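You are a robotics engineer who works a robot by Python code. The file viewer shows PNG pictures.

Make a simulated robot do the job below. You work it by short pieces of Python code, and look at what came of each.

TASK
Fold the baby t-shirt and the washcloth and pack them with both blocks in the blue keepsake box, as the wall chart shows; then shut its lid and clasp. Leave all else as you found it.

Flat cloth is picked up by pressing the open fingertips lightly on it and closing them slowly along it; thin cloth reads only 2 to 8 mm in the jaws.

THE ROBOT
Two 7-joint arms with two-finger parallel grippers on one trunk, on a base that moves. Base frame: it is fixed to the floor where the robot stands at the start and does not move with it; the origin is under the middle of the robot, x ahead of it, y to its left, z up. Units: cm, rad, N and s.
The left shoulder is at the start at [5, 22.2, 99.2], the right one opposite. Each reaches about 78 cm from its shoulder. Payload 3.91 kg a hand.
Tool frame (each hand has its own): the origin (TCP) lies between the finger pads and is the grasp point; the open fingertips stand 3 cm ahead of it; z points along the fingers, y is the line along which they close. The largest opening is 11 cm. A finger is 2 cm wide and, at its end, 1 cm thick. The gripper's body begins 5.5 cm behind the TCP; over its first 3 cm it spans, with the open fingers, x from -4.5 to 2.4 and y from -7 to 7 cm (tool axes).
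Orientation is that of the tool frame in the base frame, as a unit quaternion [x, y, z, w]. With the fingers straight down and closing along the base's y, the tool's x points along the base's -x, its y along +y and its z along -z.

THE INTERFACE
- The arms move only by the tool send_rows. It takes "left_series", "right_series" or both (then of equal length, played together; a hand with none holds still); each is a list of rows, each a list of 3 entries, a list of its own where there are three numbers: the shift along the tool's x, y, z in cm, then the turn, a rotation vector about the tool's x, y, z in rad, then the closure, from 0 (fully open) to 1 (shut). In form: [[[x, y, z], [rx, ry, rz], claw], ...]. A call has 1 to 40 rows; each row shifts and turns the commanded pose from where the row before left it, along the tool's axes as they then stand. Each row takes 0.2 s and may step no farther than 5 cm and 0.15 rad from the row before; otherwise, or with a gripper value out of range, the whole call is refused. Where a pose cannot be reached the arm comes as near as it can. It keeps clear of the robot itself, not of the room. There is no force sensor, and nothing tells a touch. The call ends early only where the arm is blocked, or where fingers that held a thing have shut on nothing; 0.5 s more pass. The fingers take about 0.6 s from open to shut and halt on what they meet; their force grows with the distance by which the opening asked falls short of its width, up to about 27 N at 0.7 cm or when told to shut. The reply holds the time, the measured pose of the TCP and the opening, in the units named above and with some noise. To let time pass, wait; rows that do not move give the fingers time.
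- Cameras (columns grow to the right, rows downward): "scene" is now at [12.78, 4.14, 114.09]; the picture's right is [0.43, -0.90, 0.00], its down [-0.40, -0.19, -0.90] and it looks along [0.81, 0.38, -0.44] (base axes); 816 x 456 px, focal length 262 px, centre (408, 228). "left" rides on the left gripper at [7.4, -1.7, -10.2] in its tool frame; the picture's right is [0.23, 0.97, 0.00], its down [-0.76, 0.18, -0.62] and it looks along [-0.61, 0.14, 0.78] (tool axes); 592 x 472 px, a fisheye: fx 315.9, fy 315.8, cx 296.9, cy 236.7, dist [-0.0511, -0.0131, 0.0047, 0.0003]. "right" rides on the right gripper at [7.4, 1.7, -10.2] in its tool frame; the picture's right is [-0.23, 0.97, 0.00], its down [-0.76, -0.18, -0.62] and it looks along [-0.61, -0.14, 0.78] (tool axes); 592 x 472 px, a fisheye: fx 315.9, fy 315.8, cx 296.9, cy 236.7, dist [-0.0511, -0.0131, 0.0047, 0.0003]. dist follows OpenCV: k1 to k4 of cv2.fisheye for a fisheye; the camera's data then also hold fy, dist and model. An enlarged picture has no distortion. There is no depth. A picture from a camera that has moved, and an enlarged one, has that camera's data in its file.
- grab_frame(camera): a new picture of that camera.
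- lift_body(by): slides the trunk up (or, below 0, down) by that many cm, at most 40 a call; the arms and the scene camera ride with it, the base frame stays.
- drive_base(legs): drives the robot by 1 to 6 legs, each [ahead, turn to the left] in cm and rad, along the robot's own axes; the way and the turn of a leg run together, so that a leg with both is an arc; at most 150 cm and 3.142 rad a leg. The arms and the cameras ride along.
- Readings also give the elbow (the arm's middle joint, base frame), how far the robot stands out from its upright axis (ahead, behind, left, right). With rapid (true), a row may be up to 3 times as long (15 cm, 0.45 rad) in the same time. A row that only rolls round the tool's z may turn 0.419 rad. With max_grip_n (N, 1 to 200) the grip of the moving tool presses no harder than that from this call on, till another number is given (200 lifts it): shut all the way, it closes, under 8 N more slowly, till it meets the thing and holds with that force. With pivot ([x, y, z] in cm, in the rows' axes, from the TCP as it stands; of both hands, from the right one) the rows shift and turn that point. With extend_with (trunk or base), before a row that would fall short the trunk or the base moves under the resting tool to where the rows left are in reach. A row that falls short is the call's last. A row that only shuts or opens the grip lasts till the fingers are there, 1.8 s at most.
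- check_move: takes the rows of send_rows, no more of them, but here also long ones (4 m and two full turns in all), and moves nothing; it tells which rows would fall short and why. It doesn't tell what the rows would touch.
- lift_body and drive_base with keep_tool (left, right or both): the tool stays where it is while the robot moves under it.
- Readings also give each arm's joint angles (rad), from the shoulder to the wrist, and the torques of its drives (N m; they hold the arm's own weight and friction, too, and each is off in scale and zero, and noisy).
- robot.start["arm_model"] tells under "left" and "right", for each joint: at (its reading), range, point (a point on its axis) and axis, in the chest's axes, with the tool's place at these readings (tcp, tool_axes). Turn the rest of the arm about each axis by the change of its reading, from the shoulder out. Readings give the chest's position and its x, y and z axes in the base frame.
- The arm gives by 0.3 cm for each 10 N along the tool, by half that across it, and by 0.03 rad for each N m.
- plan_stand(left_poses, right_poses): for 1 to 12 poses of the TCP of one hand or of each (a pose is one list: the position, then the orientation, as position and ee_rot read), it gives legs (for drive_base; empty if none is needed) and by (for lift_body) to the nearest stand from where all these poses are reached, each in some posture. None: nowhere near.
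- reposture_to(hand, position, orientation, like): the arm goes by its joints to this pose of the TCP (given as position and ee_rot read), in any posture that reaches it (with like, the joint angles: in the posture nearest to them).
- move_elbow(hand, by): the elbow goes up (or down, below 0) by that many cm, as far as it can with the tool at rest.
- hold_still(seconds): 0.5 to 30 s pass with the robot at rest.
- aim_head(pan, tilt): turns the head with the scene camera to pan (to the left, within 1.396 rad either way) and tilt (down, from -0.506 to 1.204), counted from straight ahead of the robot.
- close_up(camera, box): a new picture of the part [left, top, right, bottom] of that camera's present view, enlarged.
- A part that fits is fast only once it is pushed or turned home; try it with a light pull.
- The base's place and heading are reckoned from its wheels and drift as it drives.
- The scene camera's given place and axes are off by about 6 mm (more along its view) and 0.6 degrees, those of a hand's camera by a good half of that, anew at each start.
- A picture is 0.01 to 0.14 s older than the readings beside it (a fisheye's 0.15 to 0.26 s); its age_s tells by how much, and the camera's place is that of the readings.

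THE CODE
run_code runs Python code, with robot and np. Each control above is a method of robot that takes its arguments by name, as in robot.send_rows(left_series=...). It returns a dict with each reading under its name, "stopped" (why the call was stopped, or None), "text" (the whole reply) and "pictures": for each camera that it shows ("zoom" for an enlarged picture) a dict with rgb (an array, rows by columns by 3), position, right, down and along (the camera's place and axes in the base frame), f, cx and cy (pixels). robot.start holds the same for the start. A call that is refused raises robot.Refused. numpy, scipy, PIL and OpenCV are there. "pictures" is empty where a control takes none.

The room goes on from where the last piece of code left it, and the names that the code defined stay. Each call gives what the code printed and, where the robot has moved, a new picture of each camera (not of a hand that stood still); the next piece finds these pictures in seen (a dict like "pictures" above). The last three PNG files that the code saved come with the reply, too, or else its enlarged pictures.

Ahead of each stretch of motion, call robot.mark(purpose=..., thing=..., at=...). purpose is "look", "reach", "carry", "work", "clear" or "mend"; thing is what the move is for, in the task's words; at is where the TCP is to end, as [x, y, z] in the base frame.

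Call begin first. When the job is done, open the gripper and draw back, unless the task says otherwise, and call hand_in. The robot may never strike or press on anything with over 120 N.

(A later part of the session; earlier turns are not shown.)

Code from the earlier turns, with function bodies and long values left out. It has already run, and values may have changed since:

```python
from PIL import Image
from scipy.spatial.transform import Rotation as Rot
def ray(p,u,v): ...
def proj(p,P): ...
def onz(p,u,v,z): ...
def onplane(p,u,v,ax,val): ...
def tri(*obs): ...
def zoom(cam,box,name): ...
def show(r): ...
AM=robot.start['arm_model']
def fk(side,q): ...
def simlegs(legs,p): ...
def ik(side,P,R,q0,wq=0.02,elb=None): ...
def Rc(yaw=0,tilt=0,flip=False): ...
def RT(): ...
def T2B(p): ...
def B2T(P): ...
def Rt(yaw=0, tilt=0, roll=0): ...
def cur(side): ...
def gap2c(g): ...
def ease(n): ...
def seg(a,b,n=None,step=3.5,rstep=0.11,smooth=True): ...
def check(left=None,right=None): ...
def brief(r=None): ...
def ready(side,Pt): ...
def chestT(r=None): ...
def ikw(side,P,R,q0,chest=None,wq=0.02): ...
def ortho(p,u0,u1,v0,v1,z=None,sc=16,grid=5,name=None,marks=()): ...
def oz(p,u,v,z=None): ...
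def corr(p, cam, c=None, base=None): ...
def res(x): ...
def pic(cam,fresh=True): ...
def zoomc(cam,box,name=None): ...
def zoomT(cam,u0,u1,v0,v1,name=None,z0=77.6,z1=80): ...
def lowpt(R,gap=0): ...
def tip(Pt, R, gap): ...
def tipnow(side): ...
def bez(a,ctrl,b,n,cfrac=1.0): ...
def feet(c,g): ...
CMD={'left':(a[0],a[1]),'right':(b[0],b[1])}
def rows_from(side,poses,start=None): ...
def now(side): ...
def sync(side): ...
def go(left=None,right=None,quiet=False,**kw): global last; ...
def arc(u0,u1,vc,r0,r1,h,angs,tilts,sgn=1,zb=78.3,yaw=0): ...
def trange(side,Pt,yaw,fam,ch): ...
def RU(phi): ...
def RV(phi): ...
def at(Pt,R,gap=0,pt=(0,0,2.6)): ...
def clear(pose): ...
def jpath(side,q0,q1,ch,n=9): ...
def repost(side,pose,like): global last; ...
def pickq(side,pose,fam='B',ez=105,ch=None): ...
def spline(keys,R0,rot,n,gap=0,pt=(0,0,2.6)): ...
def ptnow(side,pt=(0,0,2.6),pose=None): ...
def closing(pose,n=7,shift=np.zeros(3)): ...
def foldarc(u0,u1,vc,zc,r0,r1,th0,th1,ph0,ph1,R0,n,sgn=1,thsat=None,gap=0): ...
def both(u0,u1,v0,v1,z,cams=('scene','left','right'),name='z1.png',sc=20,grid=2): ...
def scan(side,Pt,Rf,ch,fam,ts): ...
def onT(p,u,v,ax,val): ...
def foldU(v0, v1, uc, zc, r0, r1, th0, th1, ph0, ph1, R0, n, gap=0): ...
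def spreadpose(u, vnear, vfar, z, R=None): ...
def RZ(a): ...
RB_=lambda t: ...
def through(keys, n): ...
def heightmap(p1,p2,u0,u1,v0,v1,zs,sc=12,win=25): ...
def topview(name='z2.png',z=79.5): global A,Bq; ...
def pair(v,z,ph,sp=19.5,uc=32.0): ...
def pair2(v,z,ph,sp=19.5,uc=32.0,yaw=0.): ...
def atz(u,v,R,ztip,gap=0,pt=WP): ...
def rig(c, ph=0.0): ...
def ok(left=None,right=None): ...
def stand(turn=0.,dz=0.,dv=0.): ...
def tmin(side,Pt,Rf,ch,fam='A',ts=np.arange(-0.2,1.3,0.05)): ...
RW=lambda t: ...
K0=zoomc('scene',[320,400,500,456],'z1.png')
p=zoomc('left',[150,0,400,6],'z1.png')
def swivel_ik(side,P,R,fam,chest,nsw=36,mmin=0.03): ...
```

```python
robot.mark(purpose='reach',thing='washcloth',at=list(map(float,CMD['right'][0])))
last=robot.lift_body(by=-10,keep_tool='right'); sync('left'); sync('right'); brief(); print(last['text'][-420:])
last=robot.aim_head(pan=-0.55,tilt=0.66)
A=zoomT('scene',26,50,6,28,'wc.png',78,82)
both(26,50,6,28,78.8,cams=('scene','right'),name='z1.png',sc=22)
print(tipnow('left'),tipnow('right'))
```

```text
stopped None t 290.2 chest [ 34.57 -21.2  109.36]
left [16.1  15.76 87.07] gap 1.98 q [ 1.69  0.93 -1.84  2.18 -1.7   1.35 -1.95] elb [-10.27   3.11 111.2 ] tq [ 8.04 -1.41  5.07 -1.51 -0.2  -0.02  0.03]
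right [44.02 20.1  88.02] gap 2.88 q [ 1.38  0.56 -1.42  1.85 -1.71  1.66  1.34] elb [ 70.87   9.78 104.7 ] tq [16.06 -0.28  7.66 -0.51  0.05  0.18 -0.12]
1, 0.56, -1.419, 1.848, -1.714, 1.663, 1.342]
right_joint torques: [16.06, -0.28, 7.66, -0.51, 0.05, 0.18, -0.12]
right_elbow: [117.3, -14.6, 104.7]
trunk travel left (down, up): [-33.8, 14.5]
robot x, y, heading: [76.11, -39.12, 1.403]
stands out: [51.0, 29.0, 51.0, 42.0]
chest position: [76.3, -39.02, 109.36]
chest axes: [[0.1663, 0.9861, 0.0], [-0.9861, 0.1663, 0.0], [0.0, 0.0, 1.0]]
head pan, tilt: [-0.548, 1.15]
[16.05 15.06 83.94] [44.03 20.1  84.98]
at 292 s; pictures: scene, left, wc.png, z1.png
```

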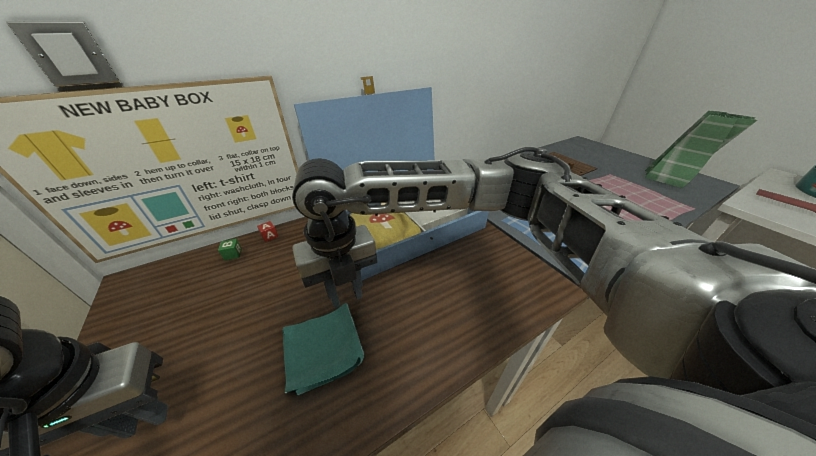

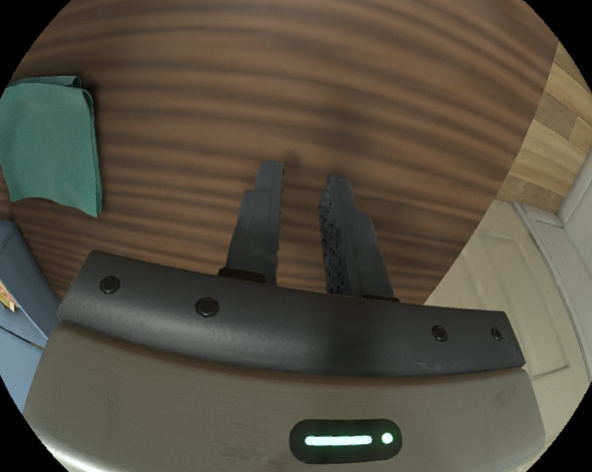

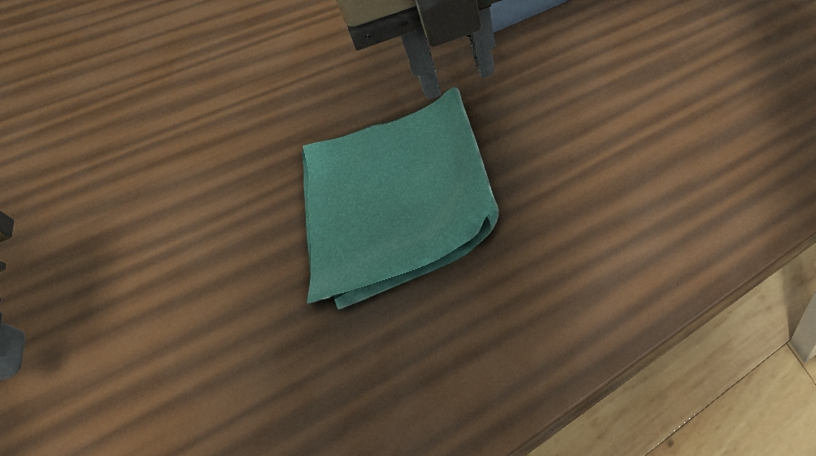

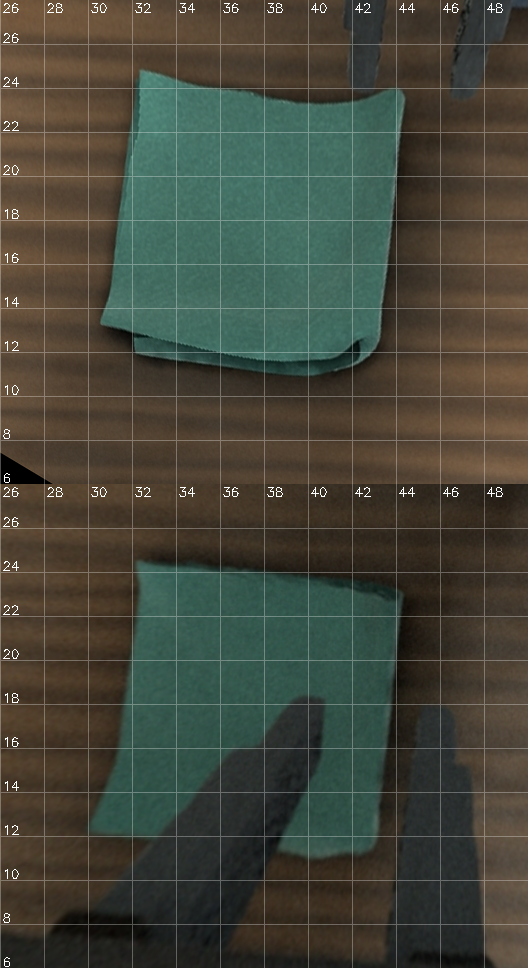

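```python
zoomc('scene',[560,90,816,235],'z3.png')
RP=Rt(-0.09,0,0)
pp=tip([41.2,17.4,77.98],RP,2.8)
a=now('right')
Rs=bez(a,[pp[0]+[0,0,3]],pp,6)+closing(pp,8)
g=Rs[-1]
def hp(u,v,z,yaw,t): return at([u,v,z],RU(t)@Rt(yaw,0,0),0,(0,0,3))
carry=through([g,hp(41.5,17.6,86,-0.15,0),hp(50,21,95,-0.6,0.1),hp(68,33,96,-1.35,0.4),hp(77.6,44,93.5,-np.pi/2,0.65)],24)
lay=through([carry[-1],hp(77.6,48.5,88.5,-np.pi/2,0.65)],3)+through([hp(77.6,48.5,88.5,-np.pi/2,0.65),hp(77.6,44.5,84,-np.pi/2,0.35),hp(77.6,40.3,78.5,-np.pi/2,0.1)],10)
check(right=seg(a,g,1)+carry+lay)
robot.mark(purpose='reach',thing='washcloth',at=list(map(float,pp[0])))
go(right=Rs)
A=zoomT('scene',26,50,6,28,'wc.png',78,82)
```

```text
every row is in reach
stopped None t 296.1 chest [ 34.57 -21.25 109.36]
left [16.1  15.68 87.05] gap 1.98 q [ 1.69  0.93 -1.84  2.19 -1.7   1.35 -1.95] elb [-10.37   3.1  111.21] tq [ 8.36 -0.75  5.25 -1.14 -0.12  0.01  0.02]
right [41.15 17.45 81.3 ] gap 0.22 q [ 1.25  0.49 -1.51  1.86 -1.86  1.56  1.46] elb [ 68.94   9.76 101.  ] tq [11.96 -0.26  4.2  -0.58 -0.19 -0.52 -0.15]
left tip [16.05 14.98 83.97] lag [ 0.   -0.08 -0.02] 0.0
right tip [41.14 17.45 78.3 ] lag [-0.05  0.05  0.32] 0.003
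at 296 s; pictures: scene, right, z3.png, wc.png
```

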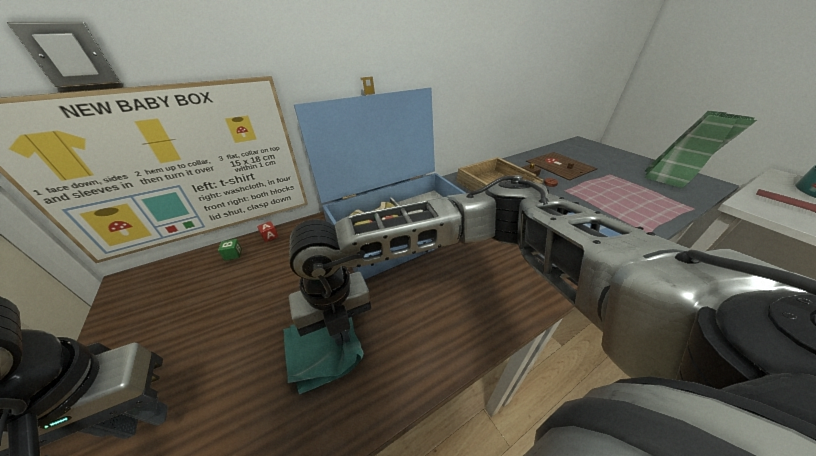

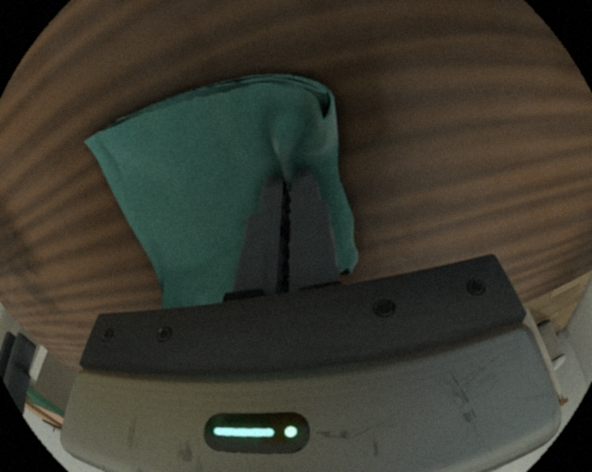

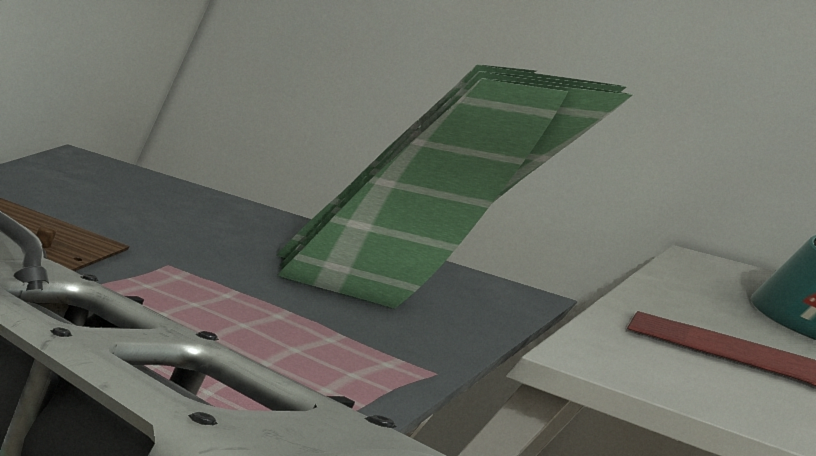

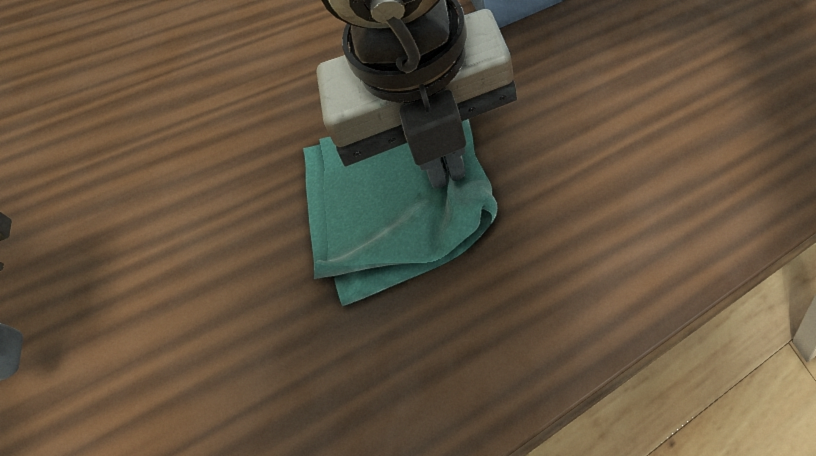

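```python
a=now('right'); o=(a[0]+[0,0,0.1],a[1],gap2c(3.0))
Rs=seg(a,o,6,smooth=False)+[o]+seg(o,tip([41.6,17.4,80.6],RP,3.0),3)
robot.mark(purpose='mend',thing='washcloth',at=list(map(float,Rs[-1][0])))
go(right=Rs)
A=zoomT('scene',26,50,6,28,'wc.png',78,82)
both(26,50,6,28,78.8,cams=('scene','right','left'),name='z1.png',sc=22)
```

```text
stopped None t 299.0 chest [ 34.57 -21.2  109.35]
left [16.09 15.73 87.04] gap 1.98 q [ 1.69  0.93 -1.84  2.19 -1.7   1.35 -1.95] elb [-10.37   3.1  111.21] tq [ 8.49 -0.67  4.99 -1.31 -0.13  0.01  0.03]
right [41.61 17.39 83.61] gap 3.02 q [ 1.29  0.51 -1.48  1.9  -1.81  1.6   1.46] elb [ 69.53   9.86 102.1 ] tq [16.19 -0.28  7.74 -0.11  0.1   0.15 -0.09]
left tip [16.04 15.03 83.96] lag [-0.   -0.03 -0.03] 0.0
right tip [41.6  17.38 80.61] lag [ 0.01 -0.01  0.01] 0.004
at 299 s; pictures: scene, right, wc.png, z1.png
```

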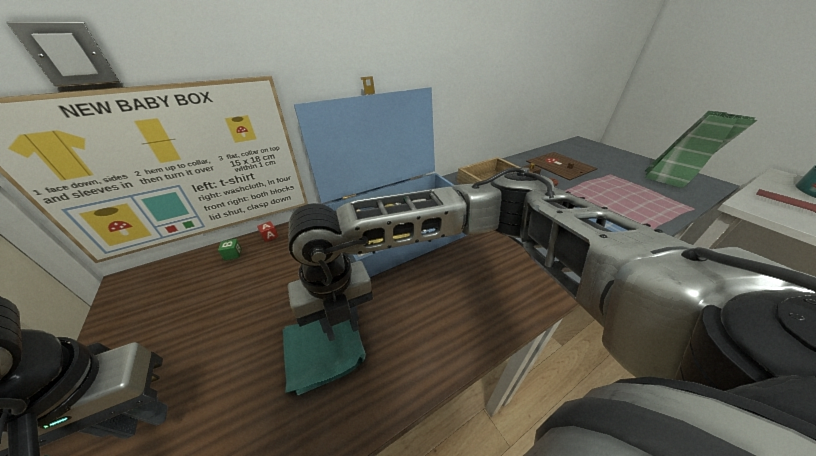

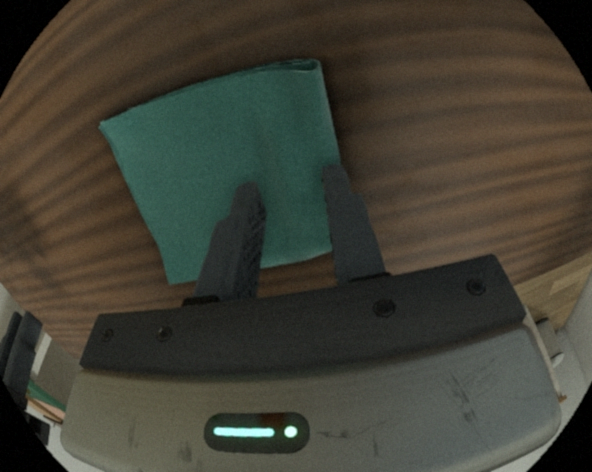

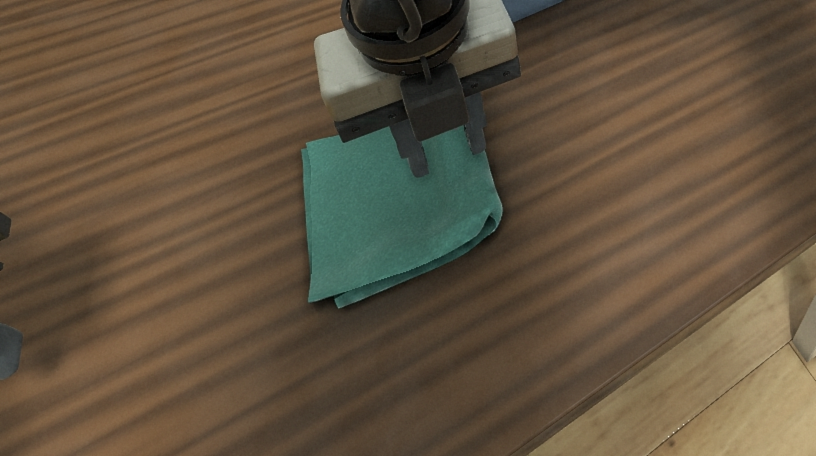

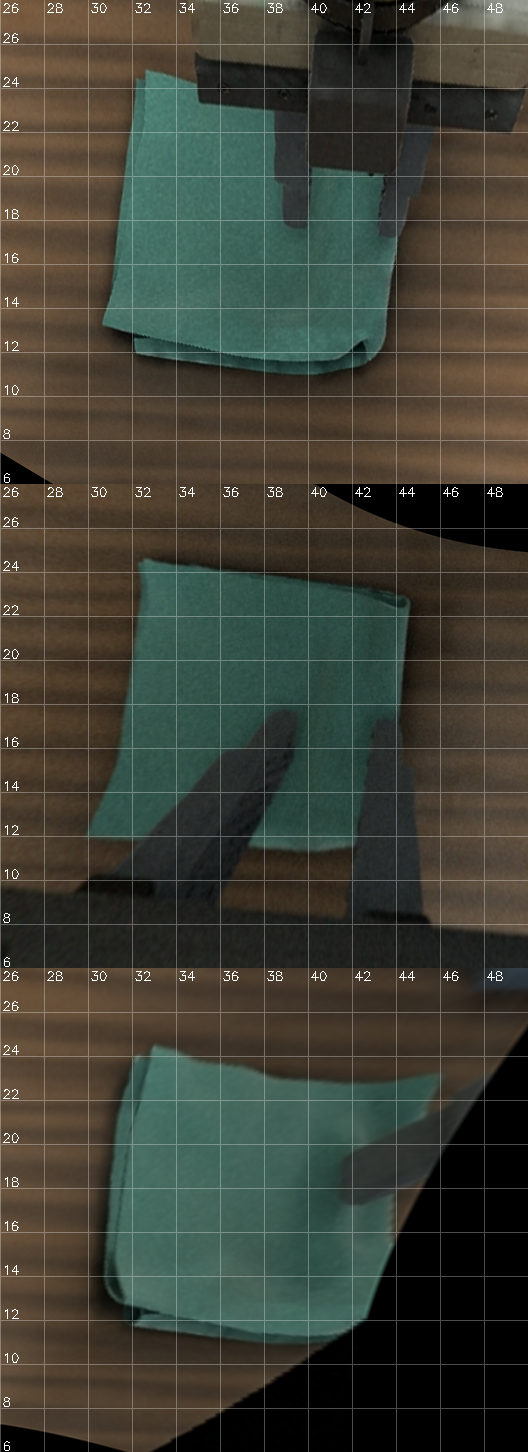

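```python
RP2=RV(0.055)@Rt(-0.09,0,0); print(RT().T@RP2)
pp=at([43.05,17.3,77.86],RP2,3.3,(0,0,3))
a=now('right')
sh=RT()@np.array([-np.cos(0.09),np.sin(0.09),0.02])*1.3
Rs=bez(a,[pp[0]+[0,0,2.5]],pp,5)+closing(pp,9,sh)
robot.mark(purpose='reach',thing='washcloth',at=list(map(float,Rs[-1][0])))
go(right=Rs)
A=zoomT('scene',26,50,6,28,'wc.png',78,82)
zoomc('right',[180,40,400,260],'z1.png');
```

```text
[[ 0.09  0.99 -0.05]
 [ 1.   -0.09  0.  ]
 [-0.   -0.05 -1.  ]]
stopped None t 302.1 chest [ 34.57 -21.24 109.36]
left [16.1  15.69 87.04] gap 1.98 q [ 1.69  0.93 -1.84  2.19 -1.7   1.35 -1.95] elb [-10.27   3.11 111.2 ] tq [ 8.45 -0.88  5.09 -1.33 -0.12  0.03  0.03]
right [41.99 17.45 81.25] gap 0.36 q [ 1.23  0.55 -1.48  1.89 -1.86  1.52  1.42] elb [ 70.62   8.83 100.7 ] tq [11.17  0.22  4.76 -0.68 -0.04 -0.63 -0.16]
left tip [16.04 14.99 83.96] lag [ 0.   -0.07 -0.03] 0.0
right tip [41.82 17.45 78.26] lag [0.07 0.04 0.37] 0.003
at 302 s; pictures: scene, right, wc.png, z1.png
```

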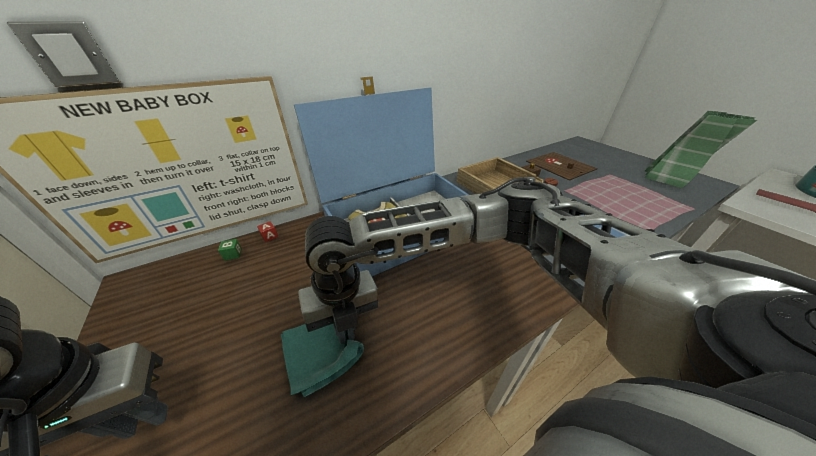

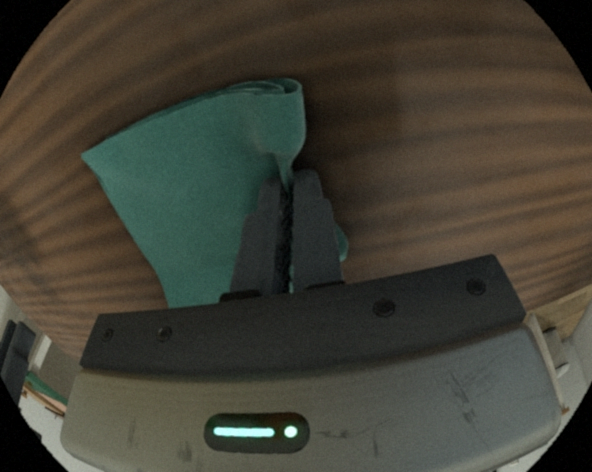

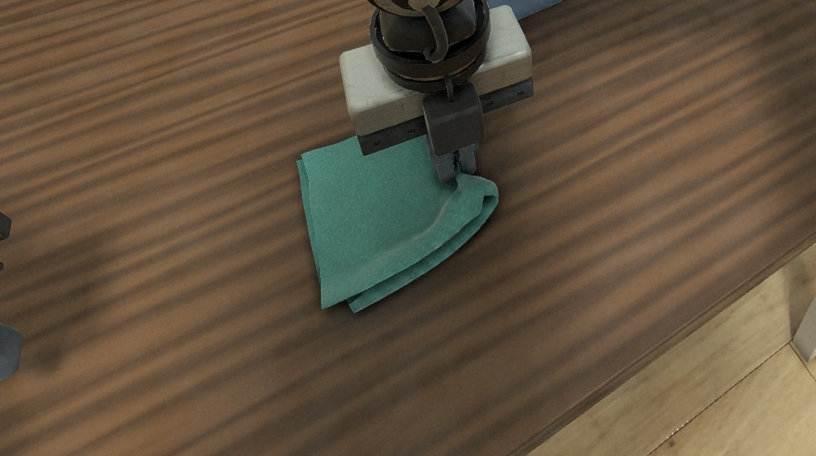

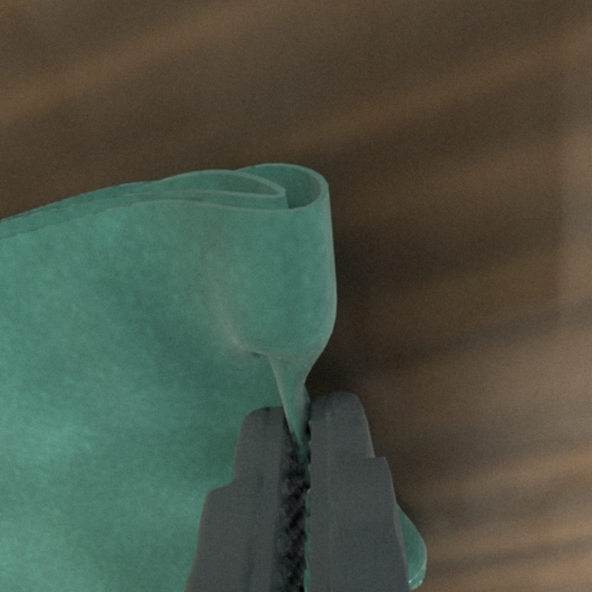

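```python
g=now('right')
k1=hp(40.5,18,85,-0.12,0); k2=hp(43,19.5,92.5,-0.35,0.05)
Rs=through([g,k1,k2],12)
robot.mark(purpose='carry',thing='washcloth',at=list(map(float,Rs[-1][0])))
go(right=Rs)
A=zoomT('scene',32,54,10,28,'wc.png',78,94)
```

```text
stopped None t 305.0 chest [ 34.58 -21.2  109.63]
left [16.1  15.72 87.03] gap 1.98 q [ 1.69  0.92 -1.84  2.18 -1.71  1.35 -1.95] elb [-10.27   3.11 111.3 ] tq [ 8.59 -0.25  5.02 -1.27 -0.18  0.04  0.01]
right [43.05 19.39 95.41] gap 0.36 q [ 1.54  0.54 -1.37  1.89 -1.59  1.74  1.7 ] elb [ 70.35  10.4  109.1 ] tq [15.94  0.11  7.76 -0.95 -0.05  0.11 -0.09]
left tip [16.05 15.02 83.95] lag [ 0.01 -0.04 -0.04] 0.0
right tip [42.69 18.6  92.37] lag [ 0.05  0.04 -0.09] 0.005
at 305 s; pictures: scene, right, wc.png
```

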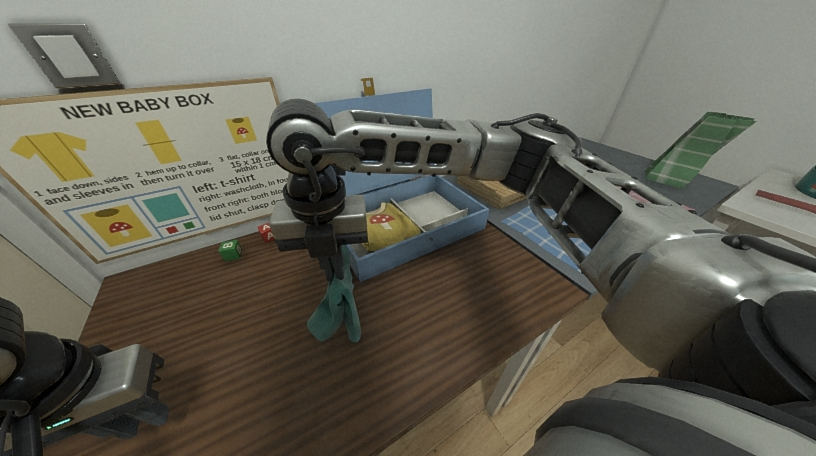

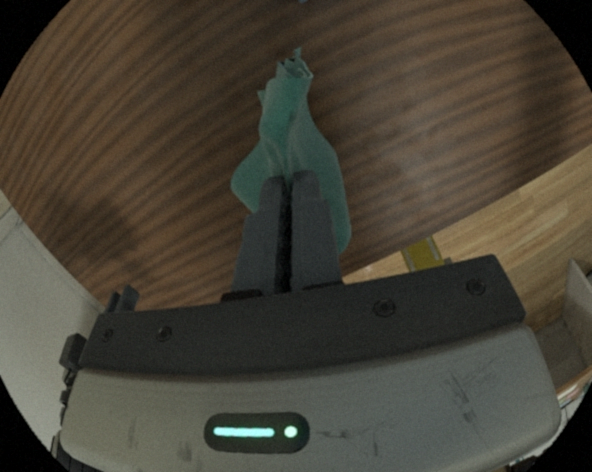

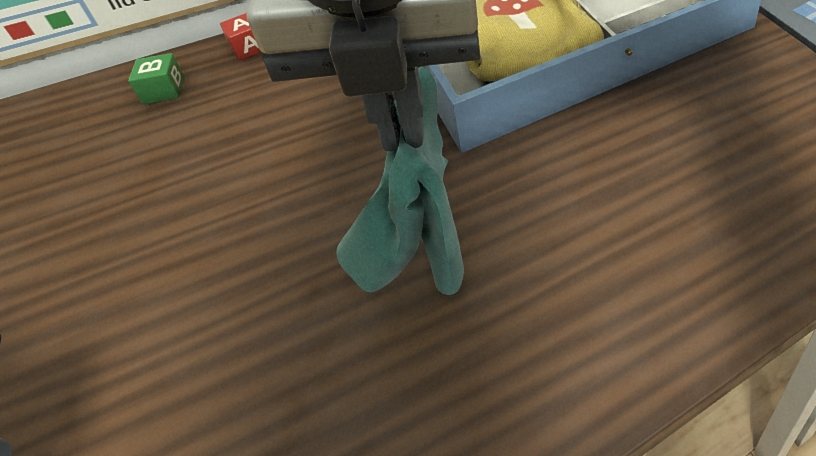

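```python
p=zoomc('left',[0,0,592,20],'z1.png'); print(proj(p,T2B([[43,19.5,92.5],[43,19.5,82]])))
Q=zoomc('right',[170,20,410,280],'z2.png')
A=zoomT('scene',38,48,13,26,'wc.png',81,94)
```

```text
[[-135.43  344.46]
 [  68.02  259.58]]
at 305 s; pictures: z1.png, z2.png, wc.png
```

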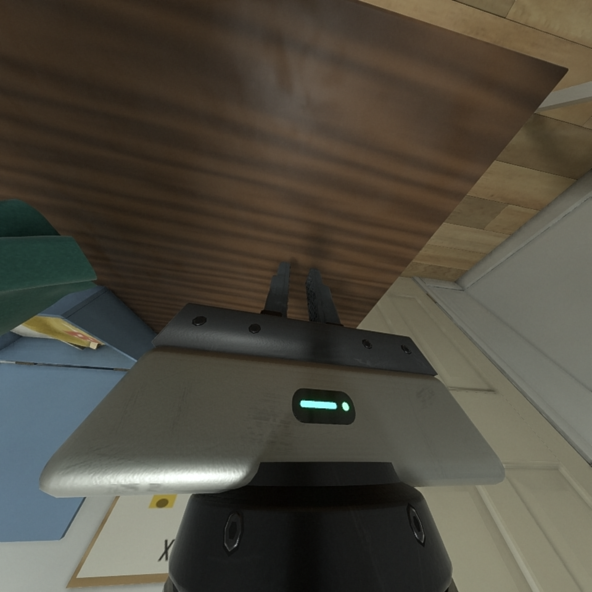

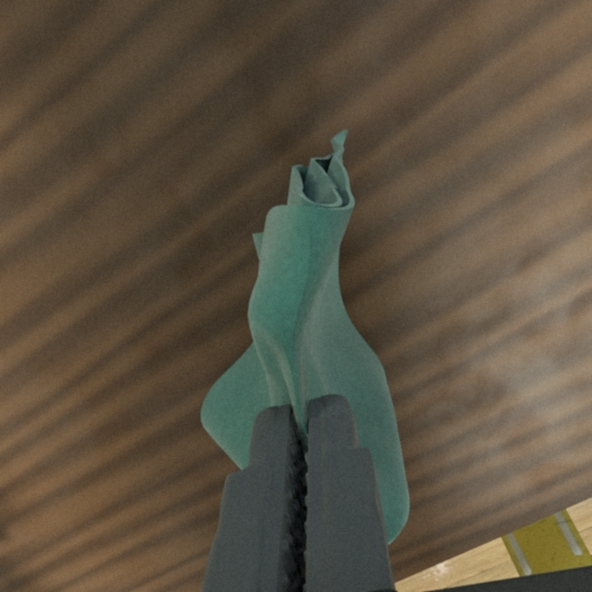

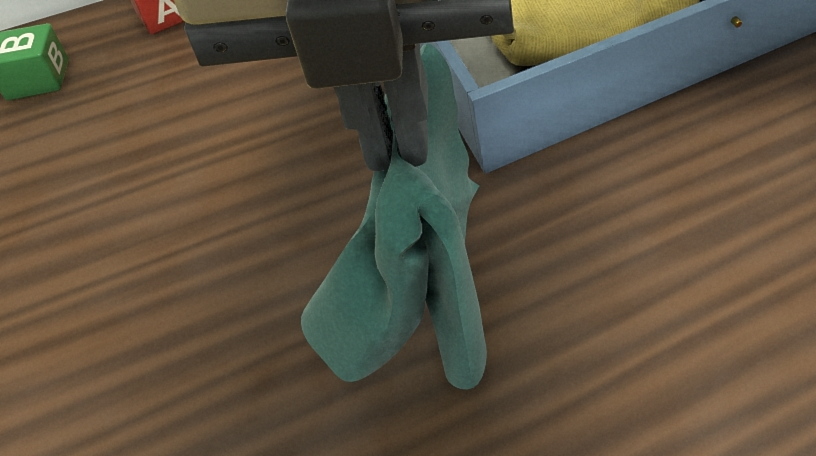

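```python
g=now('right')
carry=through([g,hp(52,23,97,-0.8,0.15),hp(68,33,97.5,-1.4,0.42),hp(76.8,44,95.5,-np.pi/2,0.62),hp(77.6,48.0,90.5,-np.pi/2,0.68)],24)
if ok(right=carry):
    robot.mark(purpose='carry',thing='washcloth',at=list(map(float,carry[-1][0])))
    go(right=carry)
    A=zoomT('scene',66,88,29,54,'wc.png',78,92)
    Q=zoomc('right',[100,0,492,320],'z2.png')
```

```text
every row is in reach
stopped None t 310.5 chest [ 34.57 -21.19 109.53]
left [16.1  15.73 87.02] gap 1.98 q [ 1.69  0.93 -1.84  2.18 -1.71  1.35 -1.95] elb [-10.27   3.11 111.3 ] tq [ 8.3  -1.01  4.99 -1.38 -0.13  0.02  0.04]
right [77.71 46.07 92.5 ] gap 0.32 q [ 1.37  0.82 -1.22  0.89 -1.84  0.96  1.63] elb [ 77.1    5.37 105.8 ] tq [19.12  1.57  6.44  0.66 -0.03 -0.92 -0.11]
left tip [16.05 15.03 83.94] lag [ 0.01 -0.03 -0.05] 0.0
right tip [77.71 47.95 90.16] lag [ 0.11 -0.04 -0.33] 0.004
at 311 s; pictures: scene, right, wc.png, z2.png
```

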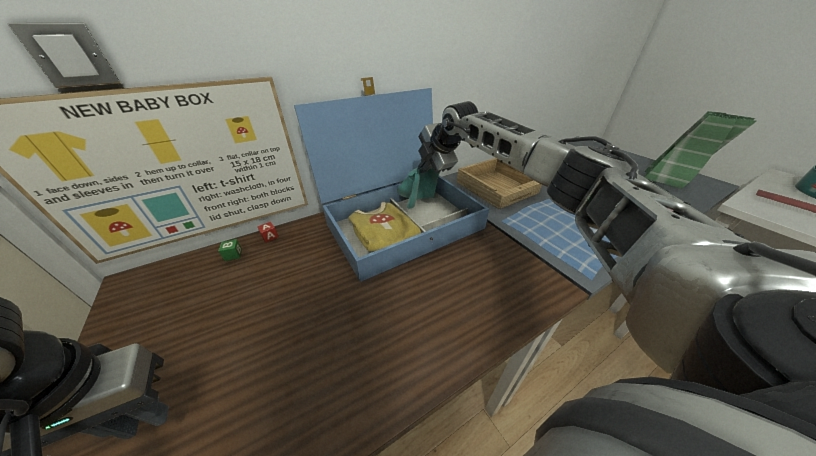

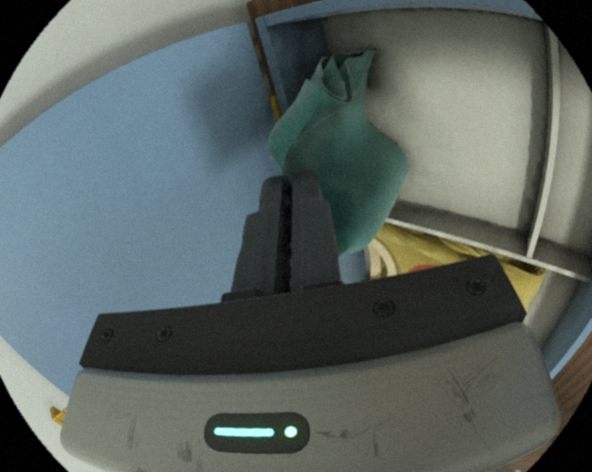

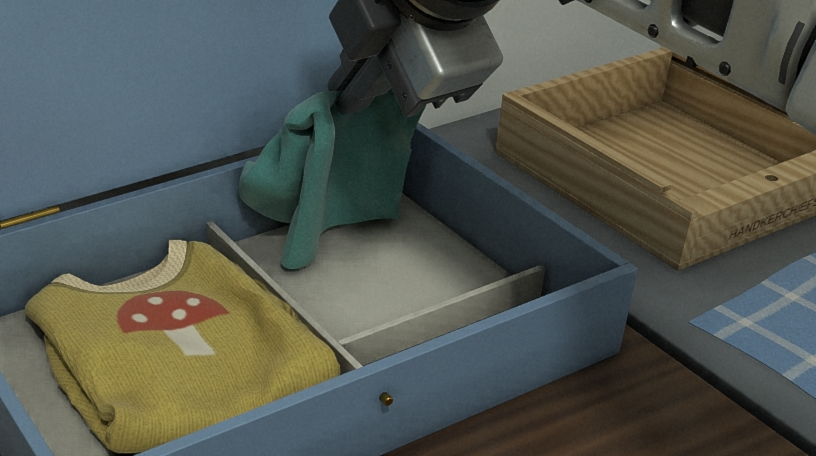

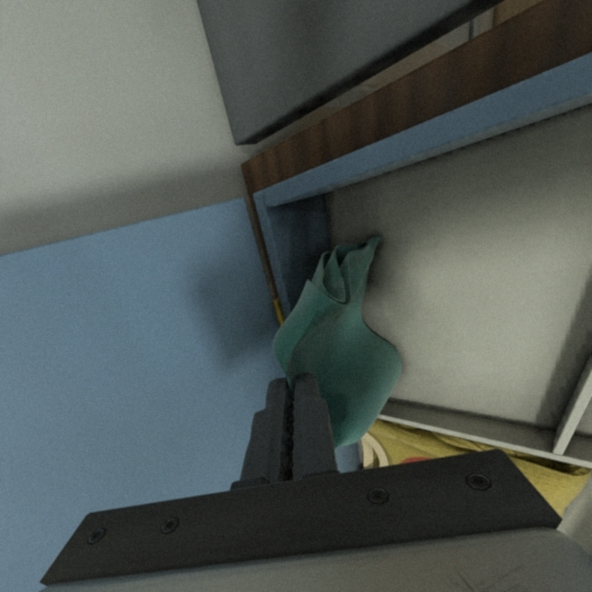

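```python
X,e=tri((A,398,218),(Q,381,238)); print(B2T(X),e)
for z in (79,80,81,82): print(z,oz(A,297,266,z),proj(Q,T2B(oz(A,297,266,z))))
for z in (80,81,82,83): print(z,oz(A,242,195,z),proj(Q,T2B(oz(A,242,195,z))))
```

```text
[82.63 47.82 79.03] [0.15, 0.15]
79 [73.01 46.12 79.  ] [407.59 371.73]
80 [72.23 44.85 80.  ] [418.55 388.45]
81 [71.45 43.57 81.  ] [430.35 406.49]
82 [70.68 42.3  82.  ] [443.13 425.99]
80 [73.65 55.05 80.  ] [312.95 360.31]
81 [72.84 53.54 81.  ] [321.15 374.43]
82 [72.03 52.04 82.  ] [329.96 389.62]
83 [71.22 50.53 83.  ] [339.46 405.98]
at 311 s; pictures: none, as the robot has not moved
```

```python
Y=-np.pi/2
g=now('right'); s0=hp(77.7,50.0,90.3,Y,0.76)
Rs=seg(g,s0,3)+through([s0,hp(77.7,49.0,89.2,Y,0.72),hp(77.7,45.8,88.2,Y,0.6),hp(77.7,42.2,85.2,Y,0.45),hp(77.7,39.9,80.8,Y,0.27)],16)
if ok(right=Rs):
    robot.mark(purpose='carry',thing='washcloth',at=list(map(float,Rs[-1][0])))
    go(right=Rs)
    A=zoomT('scene',66,88,29,54,'wc.png',78,86)
    Q=zoomc('right',[100,0,492,320],'z2.png')
```

```text
every row is in reach
stopped None t 316.2 chest [ 34.57 -21.2  109.53]
left [16.09 15.72 87.02] gap 1.98 q [ 1.69  0.93 -1.84  2.18 -1.71  1.35 -1.95] elb [-10.27   3.11 111.3 ] tq [ 8.35 -0.75  5.06 -1.31 -0.11  0.02  0.03]
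right [77.69 38.99 83.47] gap 0.32 q [ 1.29  0.81 -1.29  0.86 -1.78  1.24  1.61] elb [ 76.82   5.22 104.  ] tq [18.98  1.44  5.67 -0.57 -0.05 -0.23 -0.18]
left tip [16.04 15.02 83.94] lag [-0.   -0.04 -0.05] 0.0
right tip [77.69 39.78 80.58] lag [-0.01 -0.11 -0.22] 0.004
at 316 s; pictures: scene, right, wc.png, z2.png
```

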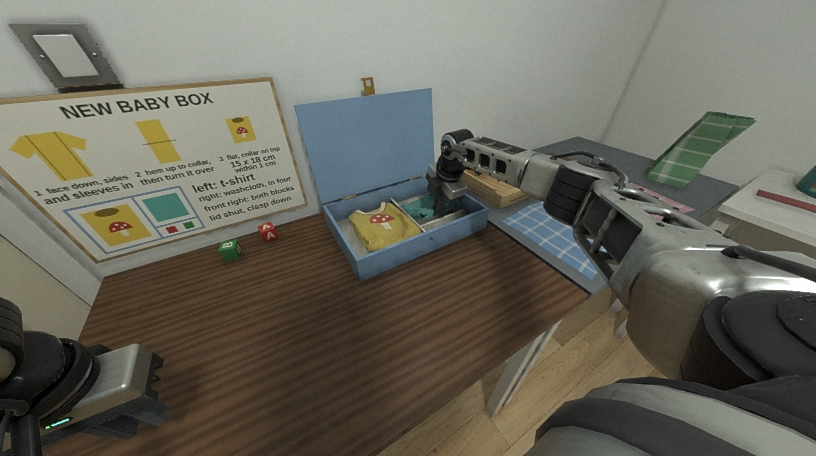

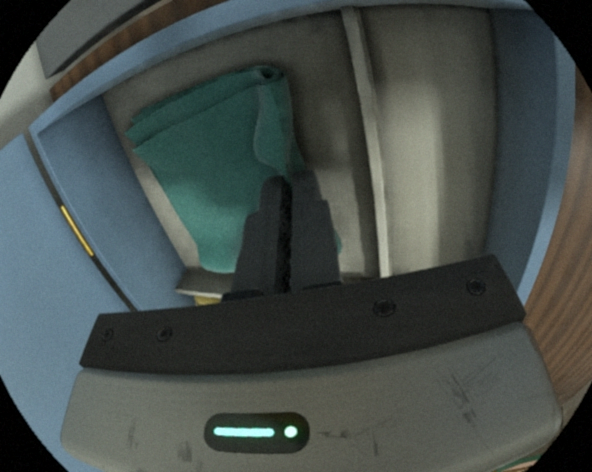

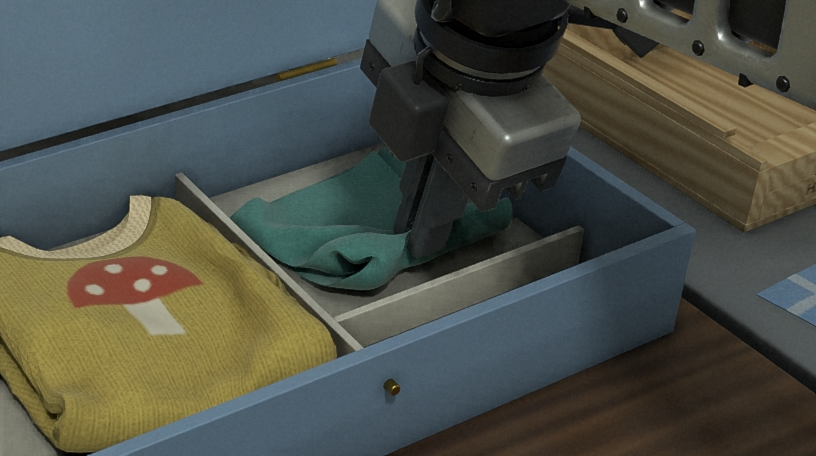

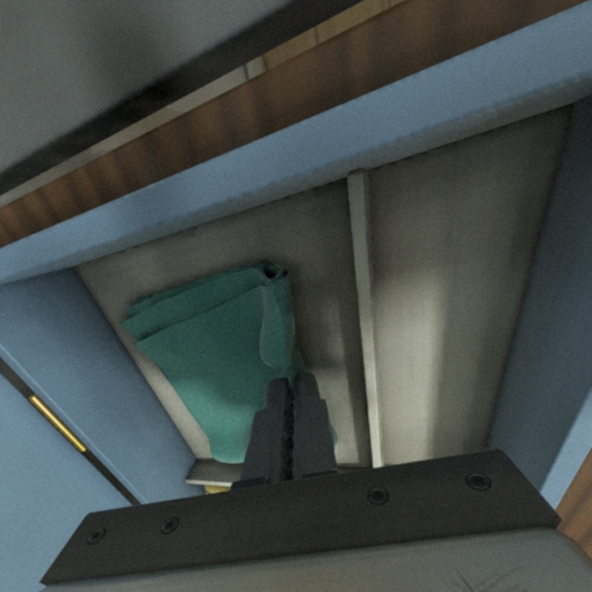

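```python
def boxview(z=78.8,u0=66,u1=88,v0=28,v1=54):
    global A,Q
    A=zoomT('scene',u0,u1,v0,v1,'wc.png',78,84); Q=pic('right')
    ims=[]
    for p in (A,Q): ortho(p,u0,u1,v0,v1,z=z,sc=24,grid=2,name='/tmp/t.bmp'); ims.append(np.array(Image.open('/tmp/t.bmp')))
    Image.fromarray(np.hstack(ims)).save('z3.png')
boxview()
```

```text
at 316 s; pictures: wc.png, z3.png
```

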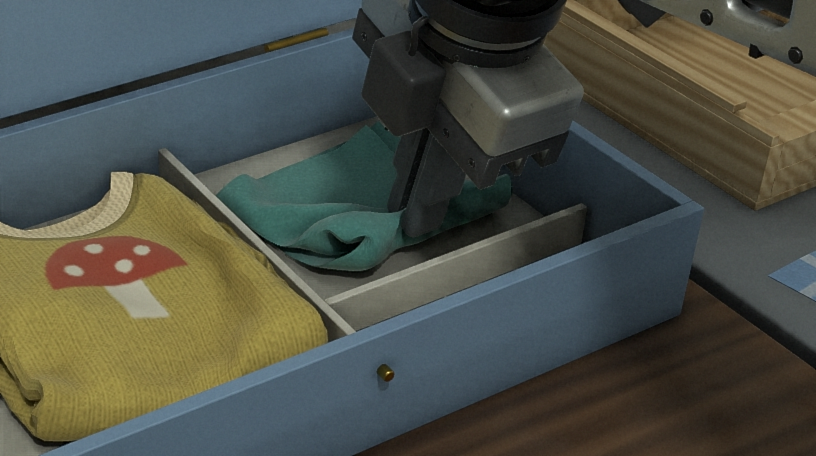

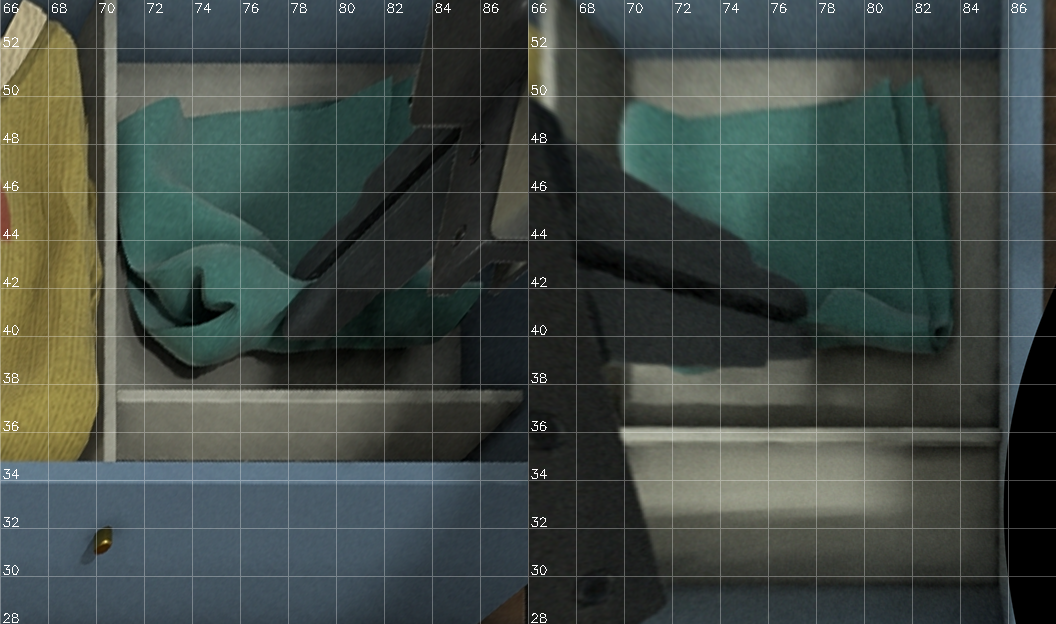

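```python
g=now('right'); s1=hp(77.8,39.1,80.8,Y,0.42)
s2=(s1[0]+RT()@[0,0.1,0.3],s1[1],gap2c(2.0))
s3=hp(77.8,36.6,83.5,Y,0.42); s4=hp(77.8,35,88,Y,0.4)
s3=(s3[0],s3[1],gap2c(2.4)); s4=(s4[0],s4[1],gap2c(2.4))
A1=seg(g,s1,3)+seg(s1,s2,3,smooth=False)+[s2]; A2=through([s2,s3,s4],7)
if ok(right=A1+A2):
    robot.mark(purpose='clear',thing='washcloth',at=list(map(float,s4[0])))
    go(right=A1+A2)
    boxview()
```

```text
every row is in reach
stopped None t 319.4 chest [ 34.57 -21.2  109.54]
left [16.09 15.72 87.02] gap 1.98 q [ 1.69  0.93 -1.84  2.18 -1.71  1.35 -1.95] elb [-10.27   3.11 111.3 ] tq [ 8.55 -0.7   5.   -1.25 -0.13  0.02  0.01]
right [77.91 33.78 90.61] gap 2.38 q [ 1.32  1.13 -1.26  1.39 -1.78  1.24  1.82] elb [ 82.93  -2.06 106.6 ] tq [14.82  1.48  8.35 -0.68 -0.03 -0.4  -0.18]
left tip [16.04 15.02 83.94] lag [-0.   -0.04 -0.05] 0.0
right tip [77.9  34.95 87.85] lag [ 0.11 -0.05 -0.15] 0.006
at 319 s; pictures: scene, right, wc.png, z3.png
```

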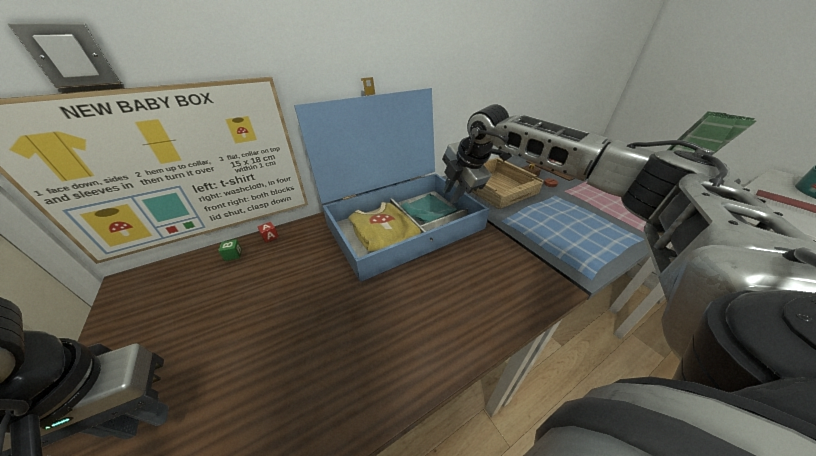

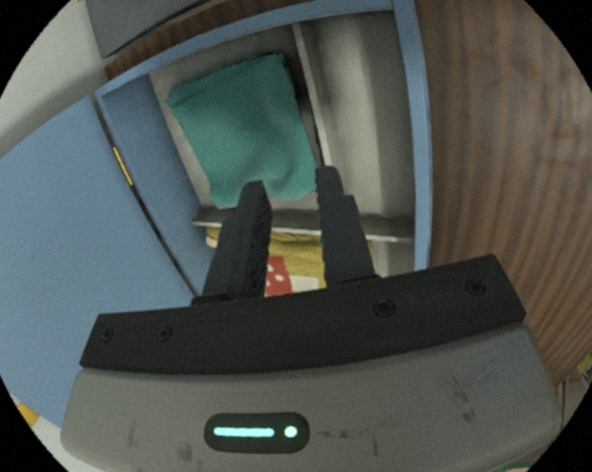

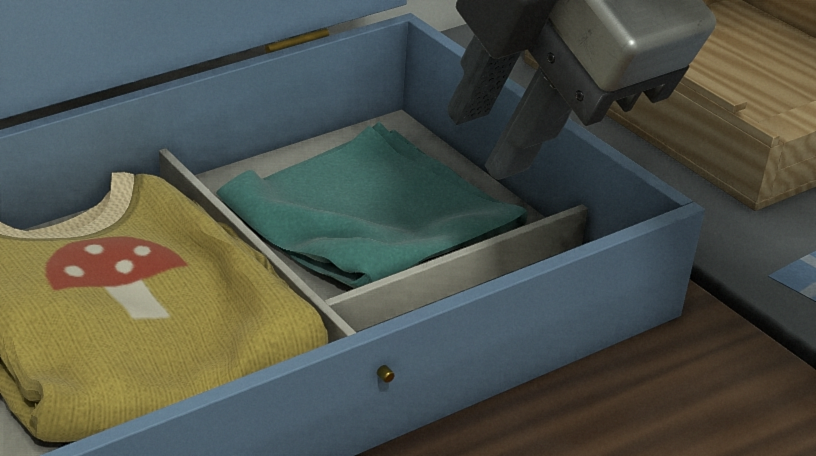

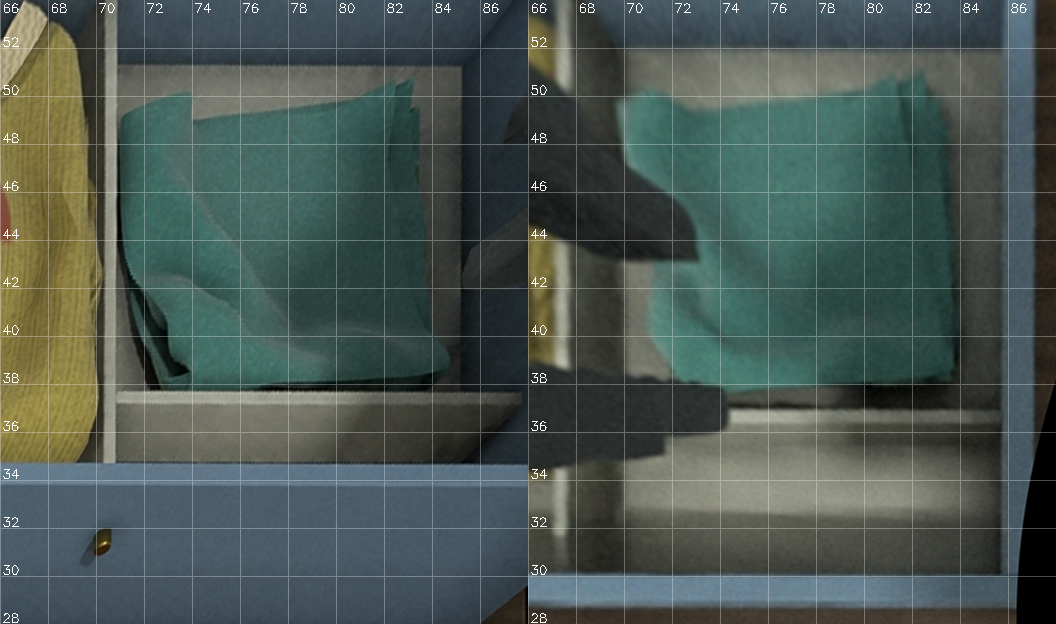

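```python
A2=zoomT('scene',69,86,36,52,'wc.png',78,82)
Q2=zoomc('right',[140,30,360,250],'z2.png')
```

```text
at 319 s; pictures: wc.png, z2.png
```

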